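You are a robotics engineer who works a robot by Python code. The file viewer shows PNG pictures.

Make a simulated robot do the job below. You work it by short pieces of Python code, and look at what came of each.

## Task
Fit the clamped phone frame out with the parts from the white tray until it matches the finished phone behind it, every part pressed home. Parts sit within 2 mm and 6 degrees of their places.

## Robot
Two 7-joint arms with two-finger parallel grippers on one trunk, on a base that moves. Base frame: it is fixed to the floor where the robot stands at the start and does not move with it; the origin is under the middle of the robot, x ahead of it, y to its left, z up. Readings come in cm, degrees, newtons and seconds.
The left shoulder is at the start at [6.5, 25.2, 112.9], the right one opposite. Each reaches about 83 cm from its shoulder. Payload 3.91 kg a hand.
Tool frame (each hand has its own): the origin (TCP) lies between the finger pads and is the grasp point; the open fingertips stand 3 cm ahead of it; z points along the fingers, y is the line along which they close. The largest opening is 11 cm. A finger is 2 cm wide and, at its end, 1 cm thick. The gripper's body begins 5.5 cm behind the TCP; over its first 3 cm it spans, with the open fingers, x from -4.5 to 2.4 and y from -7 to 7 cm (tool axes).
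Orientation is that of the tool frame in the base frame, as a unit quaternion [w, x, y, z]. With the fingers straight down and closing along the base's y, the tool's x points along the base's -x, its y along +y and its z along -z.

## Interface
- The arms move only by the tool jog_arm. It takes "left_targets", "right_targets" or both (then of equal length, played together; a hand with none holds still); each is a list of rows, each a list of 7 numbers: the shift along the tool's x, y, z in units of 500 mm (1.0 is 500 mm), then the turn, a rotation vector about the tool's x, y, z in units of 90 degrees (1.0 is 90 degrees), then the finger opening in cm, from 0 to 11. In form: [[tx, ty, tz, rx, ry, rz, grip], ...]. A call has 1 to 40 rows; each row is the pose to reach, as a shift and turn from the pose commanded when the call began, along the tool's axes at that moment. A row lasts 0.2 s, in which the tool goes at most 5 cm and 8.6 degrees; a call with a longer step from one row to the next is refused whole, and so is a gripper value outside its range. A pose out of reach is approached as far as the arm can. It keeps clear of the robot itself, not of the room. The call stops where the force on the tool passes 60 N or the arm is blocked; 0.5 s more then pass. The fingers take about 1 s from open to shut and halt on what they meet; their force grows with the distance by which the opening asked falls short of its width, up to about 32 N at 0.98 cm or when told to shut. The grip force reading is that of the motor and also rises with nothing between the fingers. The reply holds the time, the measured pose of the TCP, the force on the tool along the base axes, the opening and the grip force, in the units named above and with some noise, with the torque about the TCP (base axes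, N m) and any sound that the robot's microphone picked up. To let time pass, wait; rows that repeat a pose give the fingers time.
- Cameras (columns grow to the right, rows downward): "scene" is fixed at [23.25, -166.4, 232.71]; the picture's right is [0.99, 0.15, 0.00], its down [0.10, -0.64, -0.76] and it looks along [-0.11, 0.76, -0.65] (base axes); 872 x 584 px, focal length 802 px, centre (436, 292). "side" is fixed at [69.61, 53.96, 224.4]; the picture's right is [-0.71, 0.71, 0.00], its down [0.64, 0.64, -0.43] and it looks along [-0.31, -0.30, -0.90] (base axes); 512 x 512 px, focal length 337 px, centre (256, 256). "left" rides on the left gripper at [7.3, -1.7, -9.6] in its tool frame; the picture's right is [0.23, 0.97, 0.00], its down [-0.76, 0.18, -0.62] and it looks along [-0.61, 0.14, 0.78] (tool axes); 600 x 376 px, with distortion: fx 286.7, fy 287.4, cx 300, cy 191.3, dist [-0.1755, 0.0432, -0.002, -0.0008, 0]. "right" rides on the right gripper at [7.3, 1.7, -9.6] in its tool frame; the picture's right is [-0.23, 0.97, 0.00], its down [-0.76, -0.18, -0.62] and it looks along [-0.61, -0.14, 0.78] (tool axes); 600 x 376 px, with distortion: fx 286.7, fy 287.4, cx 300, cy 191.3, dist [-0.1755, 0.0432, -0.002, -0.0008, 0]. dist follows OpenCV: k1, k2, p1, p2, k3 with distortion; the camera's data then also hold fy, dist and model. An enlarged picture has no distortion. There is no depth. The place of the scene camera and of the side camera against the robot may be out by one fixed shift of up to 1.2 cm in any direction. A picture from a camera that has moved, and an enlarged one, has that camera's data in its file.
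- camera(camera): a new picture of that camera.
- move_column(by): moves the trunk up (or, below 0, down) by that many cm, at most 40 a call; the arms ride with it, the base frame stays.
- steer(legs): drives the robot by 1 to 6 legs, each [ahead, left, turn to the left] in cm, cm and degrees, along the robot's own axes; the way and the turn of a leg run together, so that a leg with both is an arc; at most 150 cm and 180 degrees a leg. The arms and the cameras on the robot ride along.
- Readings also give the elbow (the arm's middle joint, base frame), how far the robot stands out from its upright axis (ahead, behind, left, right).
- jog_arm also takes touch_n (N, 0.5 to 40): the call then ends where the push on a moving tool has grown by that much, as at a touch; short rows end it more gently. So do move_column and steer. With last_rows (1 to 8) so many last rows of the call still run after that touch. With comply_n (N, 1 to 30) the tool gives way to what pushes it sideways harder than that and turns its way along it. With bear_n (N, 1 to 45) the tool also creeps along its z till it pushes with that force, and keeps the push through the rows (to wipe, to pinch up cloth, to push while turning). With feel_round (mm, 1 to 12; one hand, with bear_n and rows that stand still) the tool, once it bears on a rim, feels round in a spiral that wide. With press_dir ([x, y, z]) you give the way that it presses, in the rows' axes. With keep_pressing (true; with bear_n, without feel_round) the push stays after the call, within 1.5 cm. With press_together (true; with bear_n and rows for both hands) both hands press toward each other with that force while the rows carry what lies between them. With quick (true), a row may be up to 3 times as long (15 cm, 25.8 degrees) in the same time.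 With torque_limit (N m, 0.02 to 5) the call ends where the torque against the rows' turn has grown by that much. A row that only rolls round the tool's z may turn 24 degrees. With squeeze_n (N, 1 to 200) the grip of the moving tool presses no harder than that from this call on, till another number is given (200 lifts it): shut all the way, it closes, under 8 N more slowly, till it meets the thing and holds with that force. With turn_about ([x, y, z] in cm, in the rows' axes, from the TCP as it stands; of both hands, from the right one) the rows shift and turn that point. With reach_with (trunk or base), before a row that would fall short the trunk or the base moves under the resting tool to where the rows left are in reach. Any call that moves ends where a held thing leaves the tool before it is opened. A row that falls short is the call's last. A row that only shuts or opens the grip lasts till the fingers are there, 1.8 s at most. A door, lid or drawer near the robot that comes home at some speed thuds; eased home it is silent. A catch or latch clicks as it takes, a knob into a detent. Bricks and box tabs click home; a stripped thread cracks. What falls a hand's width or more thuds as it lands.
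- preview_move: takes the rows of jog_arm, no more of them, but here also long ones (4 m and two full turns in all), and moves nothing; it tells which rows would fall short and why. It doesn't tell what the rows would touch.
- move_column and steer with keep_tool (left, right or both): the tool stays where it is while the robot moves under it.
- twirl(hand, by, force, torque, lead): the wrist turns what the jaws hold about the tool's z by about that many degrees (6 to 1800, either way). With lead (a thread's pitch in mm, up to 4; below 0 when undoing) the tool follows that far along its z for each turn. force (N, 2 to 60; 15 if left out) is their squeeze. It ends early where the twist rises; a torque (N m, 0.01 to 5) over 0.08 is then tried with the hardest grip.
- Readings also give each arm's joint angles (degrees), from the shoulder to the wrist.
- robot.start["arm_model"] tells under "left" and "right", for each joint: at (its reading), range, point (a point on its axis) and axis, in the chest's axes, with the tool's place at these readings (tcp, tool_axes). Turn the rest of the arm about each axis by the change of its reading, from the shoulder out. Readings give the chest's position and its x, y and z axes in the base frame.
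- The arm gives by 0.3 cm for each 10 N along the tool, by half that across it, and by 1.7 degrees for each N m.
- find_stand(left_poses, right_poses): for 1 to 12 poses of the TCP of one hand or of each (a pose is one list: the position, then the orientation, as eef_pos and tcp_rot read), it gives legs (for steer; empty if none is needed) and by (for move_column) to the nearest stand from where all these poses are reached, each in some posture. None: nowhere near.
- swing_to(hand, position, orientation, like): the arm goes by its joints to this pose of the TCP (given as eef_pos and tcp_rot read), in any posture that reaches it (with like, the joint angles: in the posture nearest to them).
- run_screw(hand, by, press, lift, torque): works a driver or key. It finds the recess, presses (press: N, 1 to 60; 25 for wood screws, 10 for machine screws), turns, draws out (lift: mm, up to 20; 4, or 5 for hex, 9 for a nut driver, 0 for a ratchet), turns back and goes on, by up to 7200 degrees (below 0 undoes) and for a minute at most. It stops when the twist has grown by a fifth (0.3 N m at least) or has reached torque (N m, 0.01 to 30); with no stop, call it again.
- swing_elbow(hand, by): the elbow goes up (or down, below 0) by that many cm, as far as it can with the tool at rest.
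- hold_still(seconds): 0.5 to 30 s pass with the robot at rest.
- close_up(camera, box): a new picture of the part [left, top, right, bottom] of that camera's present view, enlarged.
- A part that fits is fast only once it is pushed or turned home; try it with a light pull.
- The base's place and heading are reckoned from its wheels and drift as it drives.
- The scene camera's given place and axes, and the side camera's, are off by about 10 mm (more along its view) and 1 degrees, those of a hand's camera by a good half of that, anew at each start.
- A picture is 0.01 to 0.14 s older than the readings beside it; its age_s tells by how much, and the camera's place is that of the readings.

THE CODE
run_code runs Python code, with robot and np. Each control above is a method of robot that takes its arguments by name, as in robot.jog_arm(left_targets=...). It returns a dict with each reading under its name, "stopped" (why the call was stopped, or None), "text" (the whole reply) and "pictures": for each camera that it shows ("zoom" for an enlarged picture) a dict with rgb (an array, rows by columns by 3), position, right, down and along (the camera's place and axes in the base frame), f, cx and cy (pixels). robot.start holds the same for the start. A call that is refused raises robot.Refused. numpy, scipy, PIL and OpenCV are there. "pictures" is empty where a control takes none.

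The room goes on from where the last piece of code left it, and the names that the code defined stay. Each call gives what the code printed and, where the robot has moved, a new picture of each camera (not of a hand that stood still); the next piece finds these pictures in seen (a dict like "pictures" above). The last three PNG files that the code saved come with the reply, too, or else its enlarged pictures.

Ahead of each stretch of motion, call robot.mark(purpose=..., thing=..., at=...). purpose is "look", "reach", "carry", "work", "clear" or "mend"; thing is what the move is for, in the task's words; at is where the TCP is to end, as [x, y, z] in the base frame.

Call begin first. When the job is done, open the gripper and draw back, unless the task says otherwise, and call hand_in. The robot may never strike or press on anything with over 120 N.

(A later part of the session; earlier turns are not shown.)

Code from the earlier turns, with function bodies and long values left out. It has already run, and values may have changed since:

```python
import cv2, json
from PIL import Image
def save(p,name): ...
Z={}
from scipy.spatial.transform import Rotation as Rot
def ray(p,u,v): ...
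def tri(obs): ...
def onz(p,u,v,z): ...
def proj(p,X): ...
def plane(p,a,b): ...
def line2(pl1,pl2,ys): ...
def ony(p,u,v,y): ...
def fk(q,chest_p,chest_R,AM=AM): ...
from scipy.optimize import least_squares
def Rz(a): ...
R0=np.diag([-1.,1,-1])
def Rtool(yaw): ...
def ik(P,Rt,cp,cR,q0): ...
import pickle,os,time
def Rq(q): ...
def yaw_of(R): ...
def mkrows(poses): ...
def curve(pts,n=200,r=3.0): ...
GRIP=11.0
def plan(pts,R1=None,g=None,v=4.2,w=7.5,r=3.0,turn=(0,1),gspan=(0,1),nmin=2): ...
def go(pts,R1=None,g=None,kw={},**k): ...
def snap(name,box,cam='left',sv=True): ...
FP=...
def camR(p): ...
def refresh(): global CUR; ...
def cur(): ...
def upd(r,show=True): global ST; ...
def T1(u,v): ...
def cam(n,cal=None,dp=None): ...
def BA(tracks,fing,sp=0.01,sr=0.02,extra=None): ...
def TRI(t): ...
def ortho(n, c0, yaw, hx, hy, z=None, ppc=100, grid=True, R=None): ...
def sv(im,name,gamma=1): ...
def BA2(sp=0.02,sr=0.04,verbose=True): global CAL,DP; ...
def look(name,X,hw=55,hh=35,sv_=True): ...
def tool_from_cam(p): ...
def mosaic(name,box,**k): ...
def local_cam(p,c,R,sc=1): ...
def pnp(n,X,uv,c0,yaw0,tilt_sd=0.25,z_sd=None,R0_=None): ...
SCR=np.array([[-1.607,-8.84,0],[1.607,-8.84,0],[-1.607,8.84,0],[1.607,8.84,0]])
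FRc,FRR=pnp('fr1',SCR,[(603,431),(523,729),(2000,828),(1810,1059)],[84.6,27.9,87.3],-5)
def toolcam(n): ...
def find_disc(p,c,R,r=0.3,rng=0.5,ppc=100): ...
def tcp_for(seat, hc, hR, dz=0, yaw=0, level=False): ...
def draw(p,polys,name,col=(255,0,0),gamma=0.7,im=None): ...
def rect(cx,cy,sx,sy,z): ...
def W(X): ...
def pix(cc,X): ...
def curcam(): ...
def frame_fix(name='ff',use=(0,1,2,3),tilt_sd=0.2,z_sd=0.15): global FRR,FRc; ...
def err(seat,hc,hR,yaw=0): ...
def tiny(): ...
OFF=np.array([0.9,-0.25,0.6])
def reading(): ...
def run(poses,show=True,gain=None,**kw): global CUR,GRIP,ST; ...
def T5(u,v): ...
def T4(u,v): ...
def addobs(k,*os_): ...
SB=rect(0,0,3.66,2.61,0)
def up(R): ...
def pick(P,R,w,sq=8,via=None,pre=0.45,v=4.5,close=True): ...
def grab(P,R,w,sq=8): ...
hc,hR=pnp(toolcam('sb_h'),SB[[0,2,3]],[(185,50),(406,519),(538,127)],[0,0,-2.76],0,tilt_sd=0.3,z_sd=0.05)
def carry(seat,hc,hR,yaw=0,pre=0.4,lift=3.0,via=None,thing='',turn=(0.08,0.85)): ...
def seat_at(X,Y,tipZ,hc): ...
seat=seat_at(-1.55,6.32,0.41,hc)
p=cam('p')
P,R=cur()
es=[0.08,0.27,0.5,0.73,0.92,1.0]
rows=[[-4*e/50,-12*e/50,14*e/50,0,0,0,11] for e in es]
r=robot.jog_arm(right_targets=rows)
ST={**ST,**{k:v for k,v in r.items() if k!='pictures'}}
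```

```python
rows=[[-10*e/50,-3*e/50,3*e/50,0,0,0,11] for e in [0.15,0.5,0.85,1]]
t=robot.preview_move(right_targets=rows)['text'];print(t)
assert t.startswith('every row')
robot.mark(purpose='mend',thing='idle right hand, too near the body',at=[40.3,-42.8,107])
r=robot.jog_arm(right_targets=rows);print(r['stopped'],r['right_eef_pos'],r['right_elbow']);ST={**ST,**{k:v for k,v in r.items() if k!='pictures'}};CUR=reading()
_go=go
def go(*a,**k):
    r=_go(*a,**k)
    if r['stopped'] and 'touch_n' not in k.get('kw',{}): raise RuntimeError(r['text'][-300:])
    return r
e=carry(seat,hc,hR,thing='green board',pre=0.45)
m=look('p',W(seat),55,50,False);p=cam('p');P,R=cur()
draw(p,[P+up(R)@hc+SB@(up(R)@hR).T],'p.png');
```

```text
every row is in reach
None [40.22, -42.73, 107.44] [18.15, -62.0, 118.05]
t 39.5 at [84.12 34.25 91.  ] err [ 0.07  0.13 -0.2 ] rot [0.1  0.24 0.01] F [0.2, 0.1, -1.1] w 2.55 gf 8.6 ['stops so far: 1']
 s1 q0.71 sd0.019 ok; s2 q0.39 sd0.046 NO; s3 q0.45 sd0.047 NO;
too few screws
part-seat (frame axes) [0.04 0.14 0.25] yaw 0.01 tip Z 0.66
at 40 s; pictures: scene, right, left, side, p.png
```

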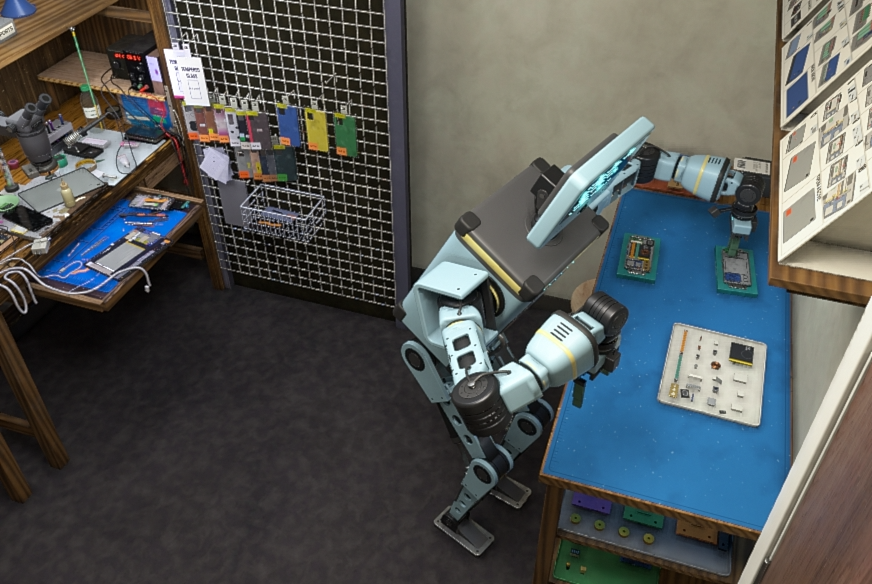

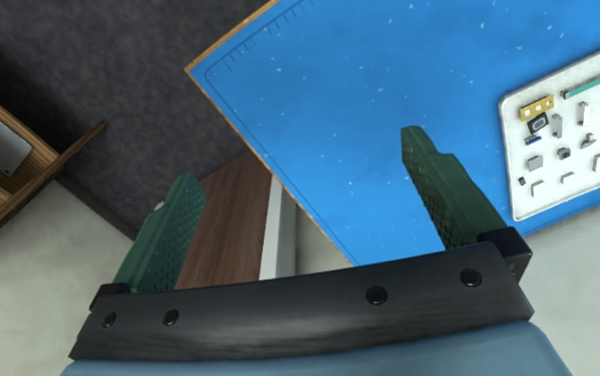

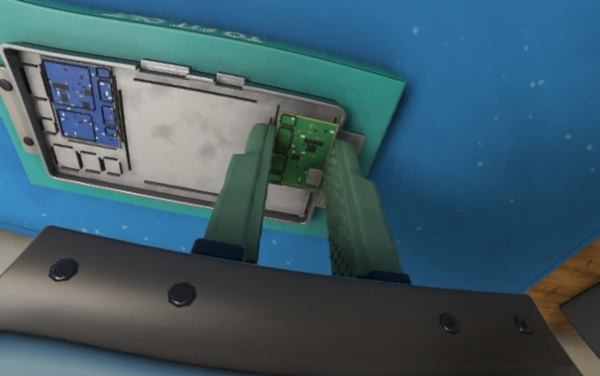

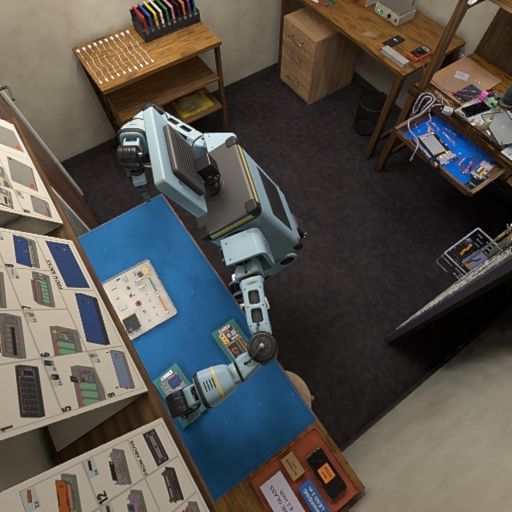

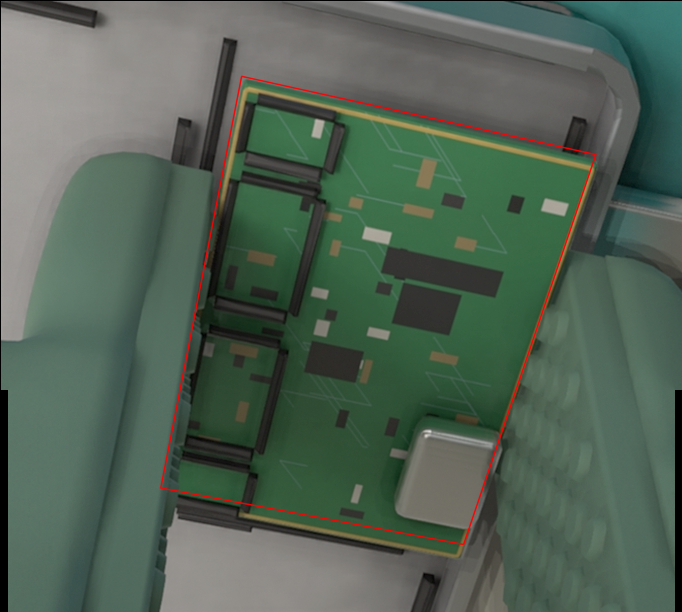

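```python
from scipy.spatial import ConvexHull
def box8(x0,x1,y0,y1,z0,z1): return np.array([[x,y,z] for x in(x0,x1) for y in(y0,y1) for z in(z0,z1)],float)
def occl_mask(p,extra=()):
    P,R=p['tcp'];w=p['w']/2;m=np.zeros(p['rgb'].shape[:2],np.uint8)
    bs=[box8(-1.1,1.1,s*(w-0.05),s*(w+1.15),0.8,3.05) for s in(1,-1)]+[box8(-1.3,1.3,s*(w-0.05),s*(w+1.7),-5,1.3) for s in(1,-1)]+[box8(-4.5,2.5,-7.5,7.5,-6.2,-4.9)]
    for X in [P+b@R.T for b in bs]+list(extra):
        Xc=(X-p['position'])@camR(p);Xc[:,2]=np.maximum(Xc[:,2],0.5);uv=Xc[:,:2]/Xc[:,2:]*p['f']+[p['cx'],p['cy']]
        cv2.fillConvexPoly(m,cv2.convexHull(uv.astype(np.int32)),1)
    m|=(p['rgb'].max(2)==0).astype(np.uint8);m[:3]=1;m[-3:]=1;m[:,:3]=1;m[:,-3:]=1
    return cv2.dilate(m,np.ones((9,9),np.uint8))
def grads(p,sig=1.1):
    g=np.sqrt(p['rgb'].astype(np.float32)/255);g=cv2.GaussianBlur(g,(0,0),sig)
    gx=cv2.Sobel(g,cv2.CV_32F,1,0,ksize=3)/8;gy=cv2.Sobel(g,cv2.CV_32F,0,1,ksize=3)/8
    return gx,gy
def sample(segs,step=0.12):
    X=[];T=[];I=[]
    for i,(a,b) in enumerate(segs):
        a=np.array(a,float);b=np.array(b,float);n=max(2,int(np.linalg.norm(b-a)/step))
        for t in (np.arange(n)+.5)/n: X.append(a+(b-a)*t);T.append((b-a)/np.linalg.norm(b-a));I.append(i)
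    return np.array(X),np.array(T),np.array(I)
def normals(p,X,T):
    uv=proj(p,X);t=proj(p,X+0.01*T)-uv;t/=np.linalg.norm(t,axis=1)[:,None];return uv,np.c_[-t[:,1],t[:,0]],t
def gn(G,uv,n):
    mx=uv[...,0].astype(np.float32).reshape(len(uv),-1);my=uv[...,1].astype(np.float32).reshape(len(uv),-1)
    a=cv2.remap(G[0],mx,my,cv2.INTER_LINEAR);b=cv2.remap(G[1],mx,my,cv2.INTER_LINEAR)
    return np.linalg.norm(a*n[:,0,None,None]+b*n[:,1,None,None],axis=2)
def vis(mask,uv):
    i=np.clip(uv[:,1],0,mask.shape[0]-1).astype(int);j=np.clip(uv[:,0],0,mask.shape[1]-1).astype(int);return mask[i,j]==0
def edge_obs(p,G,mask,X,T,rng):
    uv,n,t=normals(p,X,T);s=np.arange(-rng,rng+.01,0.25)
    pr=np.mean([gn(G,uv[:,None]+k*t[:,None]+s[None,:,None]*n[:,None],n) for k in(-3,0,3)],0)
    k=(pr*np.exp(-0.5*(s/(rng*.8))**2)).argmax(1);ok=vis(mask,uv)&(k>0)&(k<len(s)-1)
    for it in range(8):
        ar=np.arange(len(k));k=np.clip(k,1,len(s)-2);k=k+(pr[ar,k+1]>pr[ar,k]).astype(int)-((pr[ar,k-1]>pr[ar,k])&(pr[ar,k+1]<=pr[ar,k])).astype(int)
    st=pr[np.arange(len(k)),k];ok&=(st>0.006)&(k>0)&(k<len(s)-1)
    return uv+s[k][:,None]*n,n,ok,st
def frame_segs(q):
    xi,xo,yi,yo,zw,cx_,cy_,zc=q;S_=[]
    for x in(-xi,-xo):
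        S_+=[((x,a,zw),(x,b,zw)) for a,b in[(-7.2,-1.8),(0.9,1.8),(3.5,7.2)]]
    for x in(xi,xo): S_.append(((x,-7.2,zw),(x,7.2,zw)))
    for y in(yi,yo,-yi,-yo): S_.append(((-3.0,y,zw),(3.0,y,zw)))
    for s in(1,-1):
        S_+=[((-2.3,s*cy_,zc),(2.3,s*cy_,zc)),((-cx_,s*8.5,zc),(-cx_,s*9.3,zc)),((cx_,s*8.5,zc),(cx_,s*9.3,zc))]
    return S_
FQ=np.array([3.63,3.81,7.86,8.04,0.37,2.45,9.41,-0.08])
REF={}
def ref_from_screws(n,uv,idx,c0,y0):
    p=cam(n);c_,R_=pnp(p,SCR[idx],uv,c0,y0,tilt_sd=0.2);return p,c_,R_
REF['fr1']=ref_from_screws('fr1',[(602.96,430.45),(523,728.98),(1999.85,828.67),(1808.9,1059)],[0,1,2,3],[84.8,27.6,87.3],-5.6)
p=cam('fr2');REF['fr2']=ref_from_screws('fr2',[find_disc(p,np.array([85.076,27.815,87.219])+Rz(-5.73)@SCR[i],Rz(-5.73))[0] for i in(0,2,3)],[0,2,3],[85.07,27.8,87.2],-5.7)
for n in('fin1','fin2'): REF[n]=ref_from_screws(n,[FP['scr%d'%i][0 if n=='fin1' else 1] for i in(1,2,3,4)],[0,1,2,3],[57.3,30.4,87.4],-8.5)
GG={n:(grads(REF[n][0]),occl_mask(REF[n][0])) for n in REF}
for rng in(7,4,3):
    X,T,I=sample(frame_segs(FQ));O={n:edge_obs(p,*GG[n],c_+X@R_.T,T@R_.T,rng) for n,(p,c_,R_) in REF.items()}
    def f(q):
        X2,_,_=sample(frame_segs(q));return np.concatenate([(((proj(p,c_+X2@R_.T)-O[n][0])*O[n][1]).sum(1))[O[n][2]] for n,(p,c_,R_) in REF.items()])
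    s=least_squares(f,FQ,loss='cauchy',f_scale=1);FQ=s.x;print(FQ.round(3).tolist(),np.median(np.abs(s.fun)))
X,T,I=sample(frame_segs(FQ))
for n,(p,c_,R_) in REF.items():
    r_=((proj(p,c_+X@R_.T)-O[n][0])*O[n][1]).sum(1);print(n,[round(float(np.median(r_[(I==i)&O[n][2]])),1) if ((I==i)&O[n][2]).sum()>2 else None for i in range(I.max()+1)])
tiny()
```

```text
pnp [84.838, 27.603, 87.28, -5.701, 0.021, 0.056] res px [-0.  -0.2  0.   0.2 -0.5 -0.2  0.5  0.3]
pnp [85.073, 27.814, 87.217, -5.708, -0.054, 0.214] res px [ 0.1 -0.1 -0.8 -1.1  0.7  1.4]
pnp [57.37, 30.388, 87.359, -8.464, 0.038, 0.046] res px [ 0.5 -0.1 -0.6  0.2  0.1 -0.  -0.1 -0.1]
pnp [57.327, 30.426, 87.265, -8.473, 0.019, -0.009] res px [ 0.1 -0.1 -0.1  0.1  0.   0.2 -0.  -0.2]
[3.632, 3.815, 7.863, 8.037, 0.355, 2.467, 9.398, -0.055] 0.6092651531542224
[3.63, 3.815, 7.861, 8.037, 0.354, 2.466, 9.396, -0.055] 0.5674559971643003
[3.63, 3.815, 7.859, 8.037, 0.354, 2.467, 9.395, -0.055] 0.5061945678898612
fr1 [0.3, 0.3, 0.0, 1.5, 2.4, 2.5, 0.5, -0.0, 1.0, 0.2, 0.6, 0.2, 1.1, None, -1.5, -0.4, -0.2, 1.7]
fr2 [-0.5, 0.7, 1.0, -0.5, 0.5, 0.5, 1.5, 0.8, -0.0, -1.0, -0.2, -0.5, -0.4, -1.5, -0.1, 0.6, 0.5, None]
fin1 [-0.7, -0.2, -1.2, -0.4, -1.5, -1.7, -0.8, 0.3, -0.1, 0.1, -1.8, -0.7, 2.9, 0.1, -2.0, 1.1, 0.5, -1.5]
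fin2 [0.5, 0.0, -0.2, 0.3, 0.0, 0.0, -0.0, -0.5, -1.6, 0.2, 0.4, 0.2, 0.8, None, -1.5, 0.1, -0.4, -1.3]
at 40 s; pictures: n.png
```

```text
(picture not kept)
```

```python
def fit_model(p,G,mask,segs,c,R,sd=(0.15,0.15,0.06,0.5,0.2,0.2),search=0.24,step=0.12,rngs=(6,4,3),yaws=(0,),tag=''):
    X,T,I=sample(segs,step);c0=np.array(c,float)
    def pose(x): return c0+x[:3],Rot.from_rotvec(np.radians([x[4],x[5],x[3]])).as_matrix()@R
    best=(-1,None)
    for yw in yaws:
        for dx in np.arange(-search,search+1e-6,0.02):
            ds=np.array([[dx,dy,0] for dy in np.arange(-search,search+1e-6,0.02)]);R2=Rz(yw)@R
            uv0,n,t=normals(p,c0+X@R2.T,T@R2.T);ok=vis(mask,uv0)
            uv=proj(p,(c0+X@R2.T)[:,None]+ds[None]);sc=np.minimum(gn(G,uv[ok],n[ok]),0.04).mean(0)*np.exp(-0.02*(np.linalg.norm(ds,axis=1)/sd[0])**2)
            if sc.max()>best[0]: best=(sc.max(),np.r_[ds[sc.argmax()],yw,0,0])
    x=best[1]
    for rng in rngs:
        c1,R1=pose(x);uv,n,ok,st=edge_obs(p,G,mask,c1+X@R1.T,T@R1.T,rng)
        wgt=1/np.sqrt(np.maximum(np.bincount(I[ok],minlength=I.max()+1)[I[ok]]/3,1))
        def f(x):
            c1,R1=pose(x);r_=((proj(p,c1+X[ok]@R1.T)-uv[ok])*n[ok]).sum(1)
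            return np.r_[wgt*np.sign(r_)*np.sqrt(2*np.log1p(0.5*(r_/1.2)**2)+1e-12),x/np.array(sd)]
        s=least_squares(f,x);x=s.x
    c1,R1=pose(x);r_=((proj(p,c1+X[ok]@R1.T)-uv[ok])*n[ok]).sum(1);cov=np.linalg.inv(s.jac.T@s.jac)
    print(tag,'shift',x.round(2),'sd',np.sqrt(np.diag(cov))[:4].round(3).tolist(),'n %d/%d med %.1fpx'%(ok.sum(),len(X),np.median(np.abs(r_))))
    return c1,R1
def polysegs(X,trim=0.06):
    out=[]
    for a,b in zip(X,np.roll(X,-1,0)):
        d=(b-a)/np.linalg.norm(b-a);out.append((a+d*trim,b-d*trim))
    return out
FR0=(np.array([84.92,27.8,87.35]),Rz(-5.4))
HELD=None
def held_world():
    P,R=cur();return P+up(R)@HELD['c'],up(R)@HELD['R']
def view_frame(name='fv'):
    cc=curcam();uv=np.array([pix(cc,FR0[0]+FR0[1]@np.array([x,y,0])) for x in(-4,0,4) for y in np.linspace(-9.6,9.6,9)]);uv=uv[(uv[:,0]!=-1)]
    l,t=np.clip(uv.min(0)-8,0,[500,200]);r_,b=np.clip(uv.max(0)+8,[100,63],[600,245])
    return cam(mosaic(name,[int(l),int(t),int(r_),int(b)]))
def fix(fit_held=True,crop=3.0,out='p.png',hsd=(0.1,0.03,0.07,1.0,0.4,0.7)):
    global FRc,FRR
    p=view_frame();G=grads(p);ex=[]
    if HELD:
        c,R=held_world();ex=[c+HELD['box']@R.T]
    mask=occl_mask(p,ex);FRc,FRR=fit_model(p,G,mask,frame_segs(FQ),*FR0,sd=(0.15,0.15,0.06,0.3,0.15,0.15),tag='frame')
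    im=draw(p,[W(np.array(s_)) for s_ in frame_segs(FQ)],None,(255,255,0))
    P,R=cur()
    if HELD:
        if fit_held:
            pt=local_cam(p,P,up(R));pt['tcp']=(np.zeros(3),R0)
            m2=HELD.get('mask',finger_mask)(p)
            HELD['c'],HELD['R']=fit_model(pt,G,m2,HELD['segs'],HELD['c'],HELD['R'],sd=hsd,search=0.14,step=0.05,tag='held');print('  in hand',HELD['c'],Rot.from_matrix(HELD['R']).as_euler('xyz',degrees=True))
        c,Rh=held_world();im=draw(p,[c+np.array(s_)@Rh.T for s_ in HELD['segs']],None,im=im)
    uv=proj(p,P+3*R[:,2]);h=int(crop*135);u0,v0=int(max(0,uv[0]-h)),int(max(0,uv[1]-h*.8))
    Image.fromarray(im[v0:v0+int(1.5*h),u0:u0+2*h]).save(out);return p
def finger_mask(p):
    P,R=p['tcp'];w=p['w']/2;m=np.zeros(p['rgb'].shape[:2],np.uint8)
    for b in [box8(-1,1,-(w+0.02),-(w+1.1),-3,HELD['c'][2]*-1-0.02),box8(-1,1,(w+0.02),(w+1.1),-3,HELD['c'][2]*-1-0.02)]:
        cv2.fillConvexPoly(m,cv2.convexHull(proj(p,P+b@R.T).astype(np.int32)),1)
    m|=(p['rgb'].max(2)==0).astype(np.uint8);return cv2.dilate(m,np.ones((7,7),np.uint8))
def hold(c,R,segs,sx,sy,h,above=0):
    global HELD
    HELD=dict(c=np.array(c,float),R=R,segs=segs,box=box8(-sx/2-.15,sx/2+.15,-sy/2-.1,sy/2+.1,-h-.1,above+.1))
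hold(hc,hR,polysegs(SB),3.66,2.61,0.12,0.3)
p=fix();err(seat,HELD['c'],HELD['R'])
print(pnp(local_cam(cam('p'),cur()[0],up(cur()[1])),SB[[0,2,3]],[(243,86),(461,558),(594,165)],[0,0,-2.76],0,tilt_sd=1,z_sd=0.2)[0])
```

```text
frame shift [-0.    0.01 -0.04  0.07 -0.08  0.01] sd [0.004, 0.007, 0.008, 0.04] n 505/704 med 0.6px
held shift [ 0.12  0.04  0.01 -0.38  0.07 -0.75] sd [0.024, 0.007, 0.043, 0.216] n 138/238 med 0.5px
  in hand [ 0.08  0.05 -2.73] [ 0.06 -1.02 -0.19]
part-seat (frame axes) [0.22 0.07 0.3 ] yaw -0.26 tip Z 0.70
pnp [0.048, 0.014, -2.715, -0.138, 0.004, -1.603] res px [-0.5 -0.1  0.1 -0.5  0.4  0.5]
[ 0.05  0.01 -2.72]
at 40 s; pictures: p.png
```

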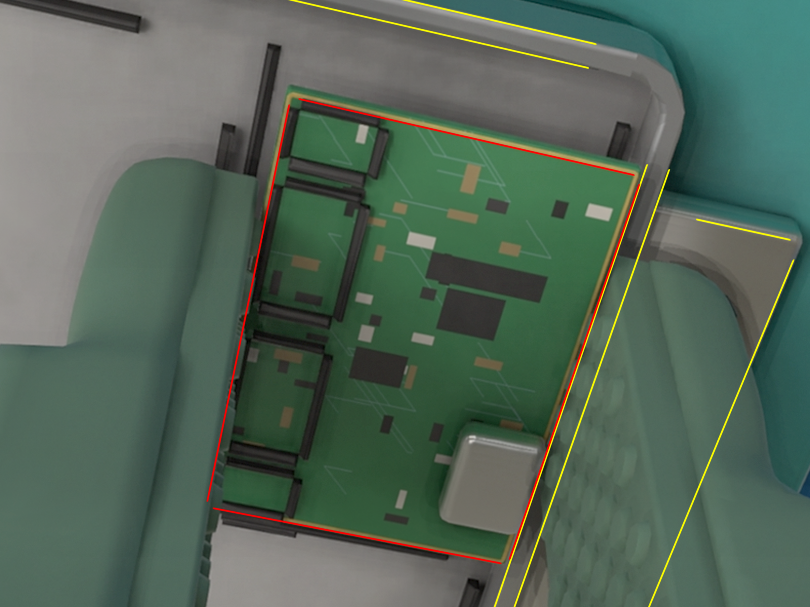

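```python
HELD['c']=np.array([0.05,0.01,-2.72]);HELD['R']=Rz(-0.14)
def settle(X,Y,tipZ,yaw=0,tol=0.045,n=3,fit_held=False):
    for i in range(n):
        seat=seat_at(X,Y,tipZ,HELD['c']);e=err(seat,HELD['c'],HELD['R'],yaw)
        if i and np.abs(e[:2]).max()<tol and e[2]<0.1: return True
        P,R=cur();P1,R1=tcp_for(seat,HELD['c'],HELD['R'],0,yaw)
        if i:
            P1=P-FRR@np.array([e[0],e[1],e[2] if e[2]>0.06 else min(e[2],0)]);run([(P1,R,GRIP)])
        else:
            run([(np.r_[P1[:2],P[2]+(P1[2]-P[2])*0.4],R1,GRIP),(np.r_[P1[:2],P[2]+(P1[2]-P[2])*0.8],R1,GRIP),(P1,R1,GRIP)])
        fix(fit_held)
    e=err(seat,HELD['c'],HELD['R'],yaw);return np.abs(e[:2]).max()<tol
print(settle(-1.55,6.32,0.44))
```

```text
part-seat (frame axes) [0.19 0.03 0.26] yaw -0.20 tip Z 0.70
t 40.2 at [83.97 34.11 90.83] err [ 0.06 -0.13  0.08] rot [-0.13 -0.27 -0.14] F [0.2, -0.6, 0.5] w 2.55 gf 7.9 ['stops so far: 1']
frame shift [-0.05  0.   -0.02  0.14 -0.05 -0.03] sd [0.005, 0.007, 0.007, 0.043] n 410/704 med 0.6px
part-seat (frame axes) [ 0.13 -0.12  0.06] yaw -0.21 tip Z 0.50
t 40.7 at [83.79 34.29 90.77] err [-0.05  0.04 -0.  ] rot [-0.02  0.02  0.09] F [0.0, -0.5, -1.2] w 2.55 gf 8.2 ['stops so far: 1']
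frame shift [-0.02  0.02 -0.02  0.2  -0.07  0.08] sd [0.005, 0.007, 0.008, 0.041] n 504/704 med 0.5px
part-seat (frame axes) [-0.08  0.02  0.01] yaw -0.18 tip Z 0.45
t 41.2 at [83.9  34.17 90.82] err [ 0.03 -0.09  0.06] rot [-0.01 -0.01 -0.08] F [-0.1, 0.0, -0.2] w 2.55 gf 8.8 ['stops so far: 1']
frame shift [-0.03 -0.01  0.04  0.11 -0.07  0.04] sd [0.004, 0.007, 0.008, 0.04] n 507/704 med 0.5px
part-seat (frame axes) [ 0.04 -0.05  0.  ] yaw -0.17 tip Z 0.44
False
at 41 s; pictures: scene, side, p.png
```

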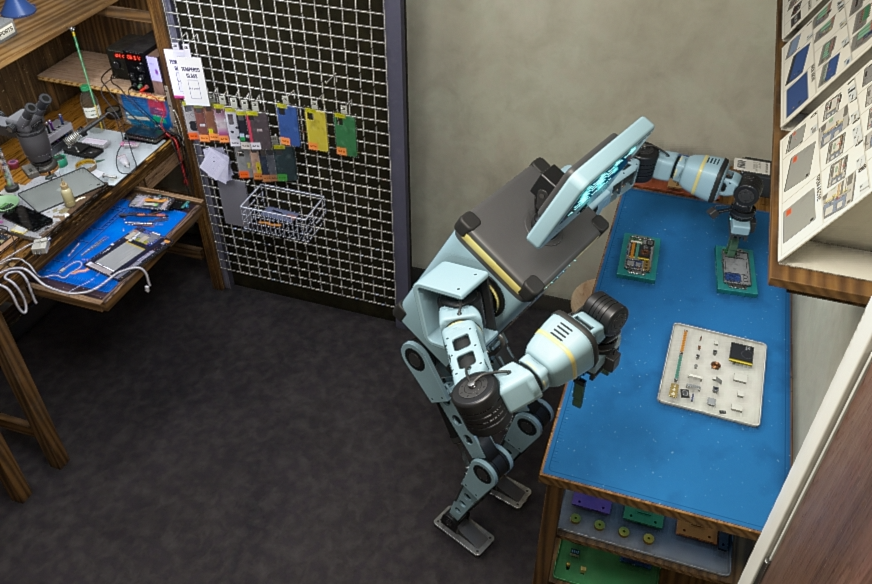

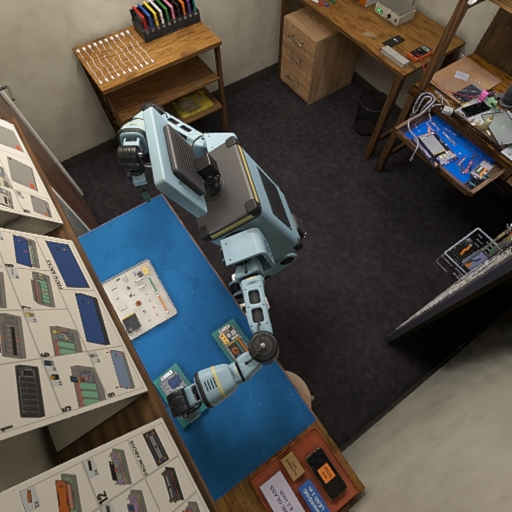

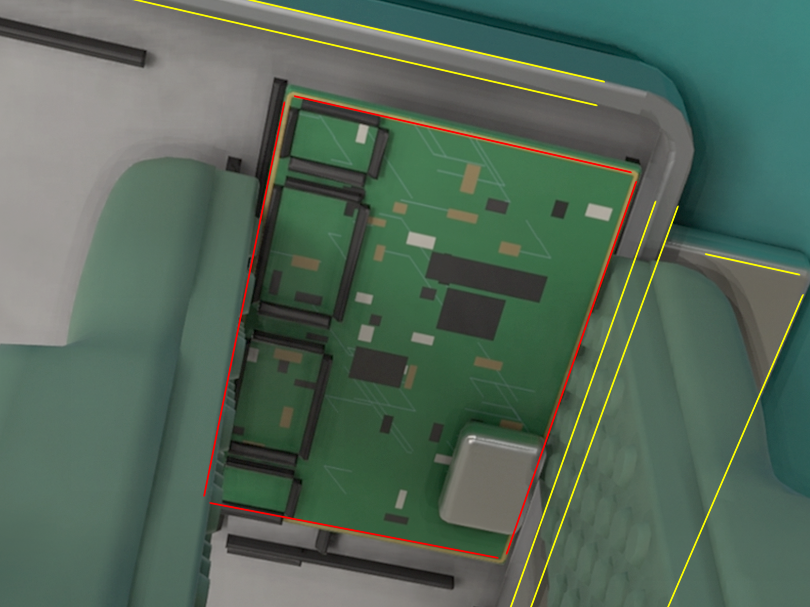

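```python
def release(w,px,py,tipZ,thing,R2=None,wp=0,rise=0.3):
    global HELD
    P,R=cur();R2=R if R2 is None else R2;P2=W([px,py,tipZ])-3*R2[:,2]
    robot.mark(purpose='work',thing=thing,at=list(P2))
    Pu=np.r_[P[:2],max(P[2]+rise,P2[2])]
    r=run([(P,R,w),(P,R,w),(Pu,R,w),((Pu+P2)/2,R2,w),(P2,R2,wp)]);HELD=None
    return r
def check(z,hx,hy,ppc=110,out='o.png',polys=(),gamma=0.6):
    p=fix(out='p.png') ;os.remove('p.png')
    im=ortho(p,FRc,0,hx,hy,z=z,R=FRR,ppc=ppc);im=(255*(im/255.)**gamma).astype(np.uint8)
    for X in polys: cv2.polylines(im,[((np.array(X)[:,[1,0]]-[hy[0],hx[0]])*ppc*16).astype(np.int32)],True,(255,0,0),1,cv2.LINE_AA,4)
    Image.fromarray(im).save(out);return p
release(3.1,-1.9,5.9,0.8,'green board')
p=check(-0.08,(-4,1.6),(3.5,8.5),polys=[rect(-1.55,6.32,3.66,2.61,0)])
```

```text
t 43.8 at [83.5  33.9  91.31] err [-0.03  0.05  0.13] rot [ 0.1  -0.01  0.  ] F [-0.2, -0.9, 0.5] w 1.59 gf 0.3 ['stops so far: 1']
frame shift [-0.02 -0.    0.05  0.07 -0.03  0.03] sd [0.005, 0.008, 0.008, 0.044] n 484/704 med 0.3px
at 44 s; pictures: scene, left, side, o.png
```

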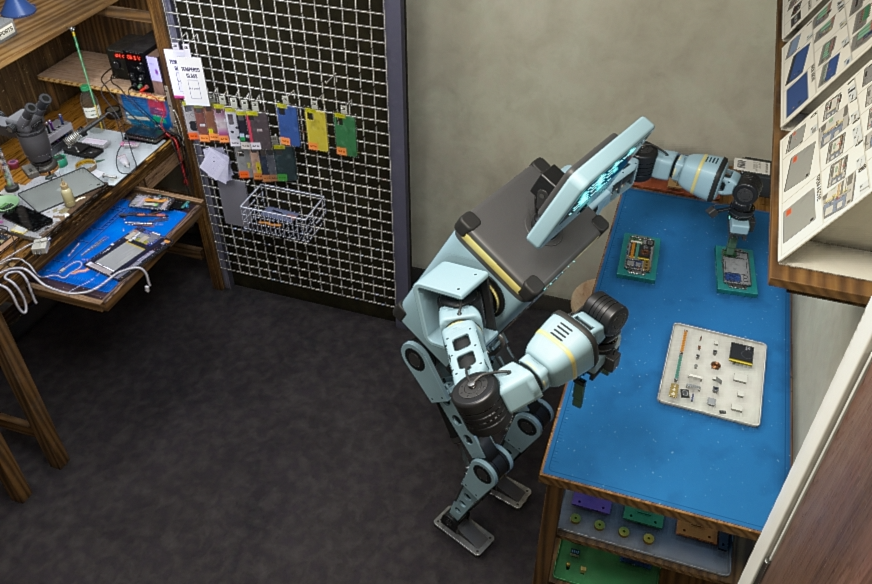

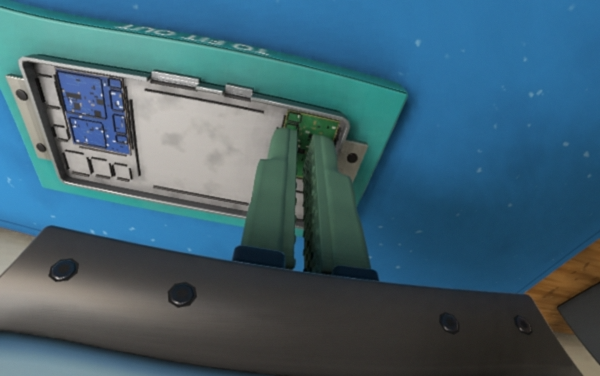

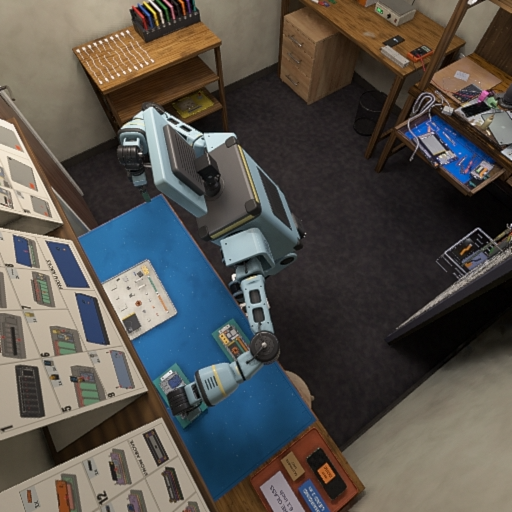

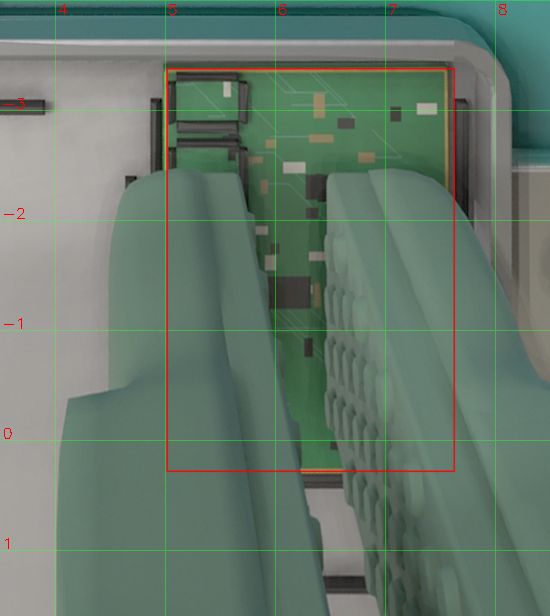

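```python
def press(px,py,topZ,f=10,R=None,g=0):
    P,Rc=cur();R=Rc if R is None else R;P2=W([px,py,topZ])-3*R[:,2];h=P[2]-P2[2]
    zs=[z for z in(2.4,1.8,1.2,0.7,0.35,0.12) if z<h-0.1]+[-0.03-0.13*i for i in range(8)]
    r=run([(P2+[0,0,z],R,g) for z in zs],touch_n=f)
    P,R=cur();print('  tip at',FRR.T@(P+3*R[:,2]-FRc),'SNAP' if 'snap' in r['text'] else 'no snap');return 'snap' in r['text']
press(-1.9,5.9,0.1);tiny()
```

```text
t 46.6 at [83.41 33.84 90.4 ] err [-0.14 -0.01  0.84] rot [0.03 0.12 0.02] F [-0.7, -1.4, 3.2] w 0.01 gf 12.8 ['heard: snap', 'stops so far: 1', 'stopped in row 9 (left hand): the force on the tool changed ']
  tip at [-2.04  5.87 -0.  ] SNAP
at 47 s; pictures: scene, left, side, n.png
```

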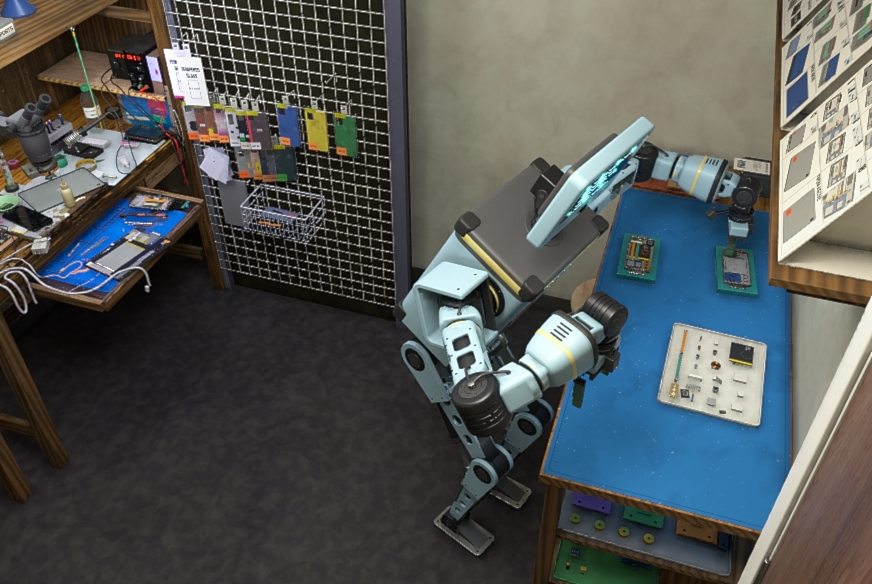

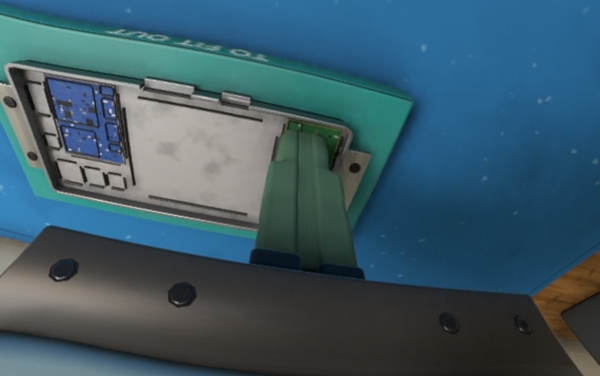

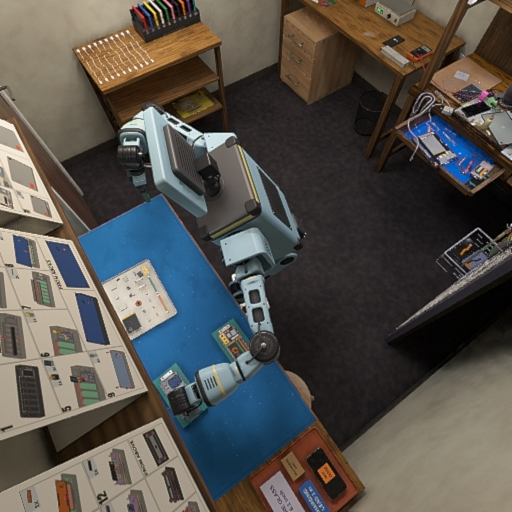

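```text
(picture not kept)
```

```python
mo0=tri([(Z['c'],358,260),(Z['sc'],290,235)])[0]+OFF;print(mo0)
def leave(pts,R,w,thing,**k):
    P,Rc=cur();robot.mark(purpose='reach',thing=thing,at=list(np.array(pts[-1],float)))
    return go([P+[0,0,3.2]]+pts,R,w,v=4.5,gspan=(0.08,1),turn=(0.06,0.9),r=2.0,**k)
hv=np.array([mo0[0]-1.6,mo0[1]+0.3,95.0])
leave([hv+[1.5,6,0],hv],Rtool(-12.7),1.7,'vibration motor')
m=mosaic('tr6',[90,0,560,150]);print(m['rgb'].shape)
Image.fromarray(m['rgb'][:,:1900]).save('a.png');Image.fromarray(m['rgb'][:,1500:]).save('b.png')
```

```text
[ 69.24 -13.73  86.41]
t 50.0 at [ 67.54 -13.44  94.66] err [-0.1  -0.01 -0.34] rot [-0.02 -0.2   0.2 ] F [1.0, -0.4, -0.3] w 1.7 gf 0.0 ['stops so far: 1']
(1143, 3423, 3)
at 50 s; pictures: scene, left, side, a.png, b.png
```

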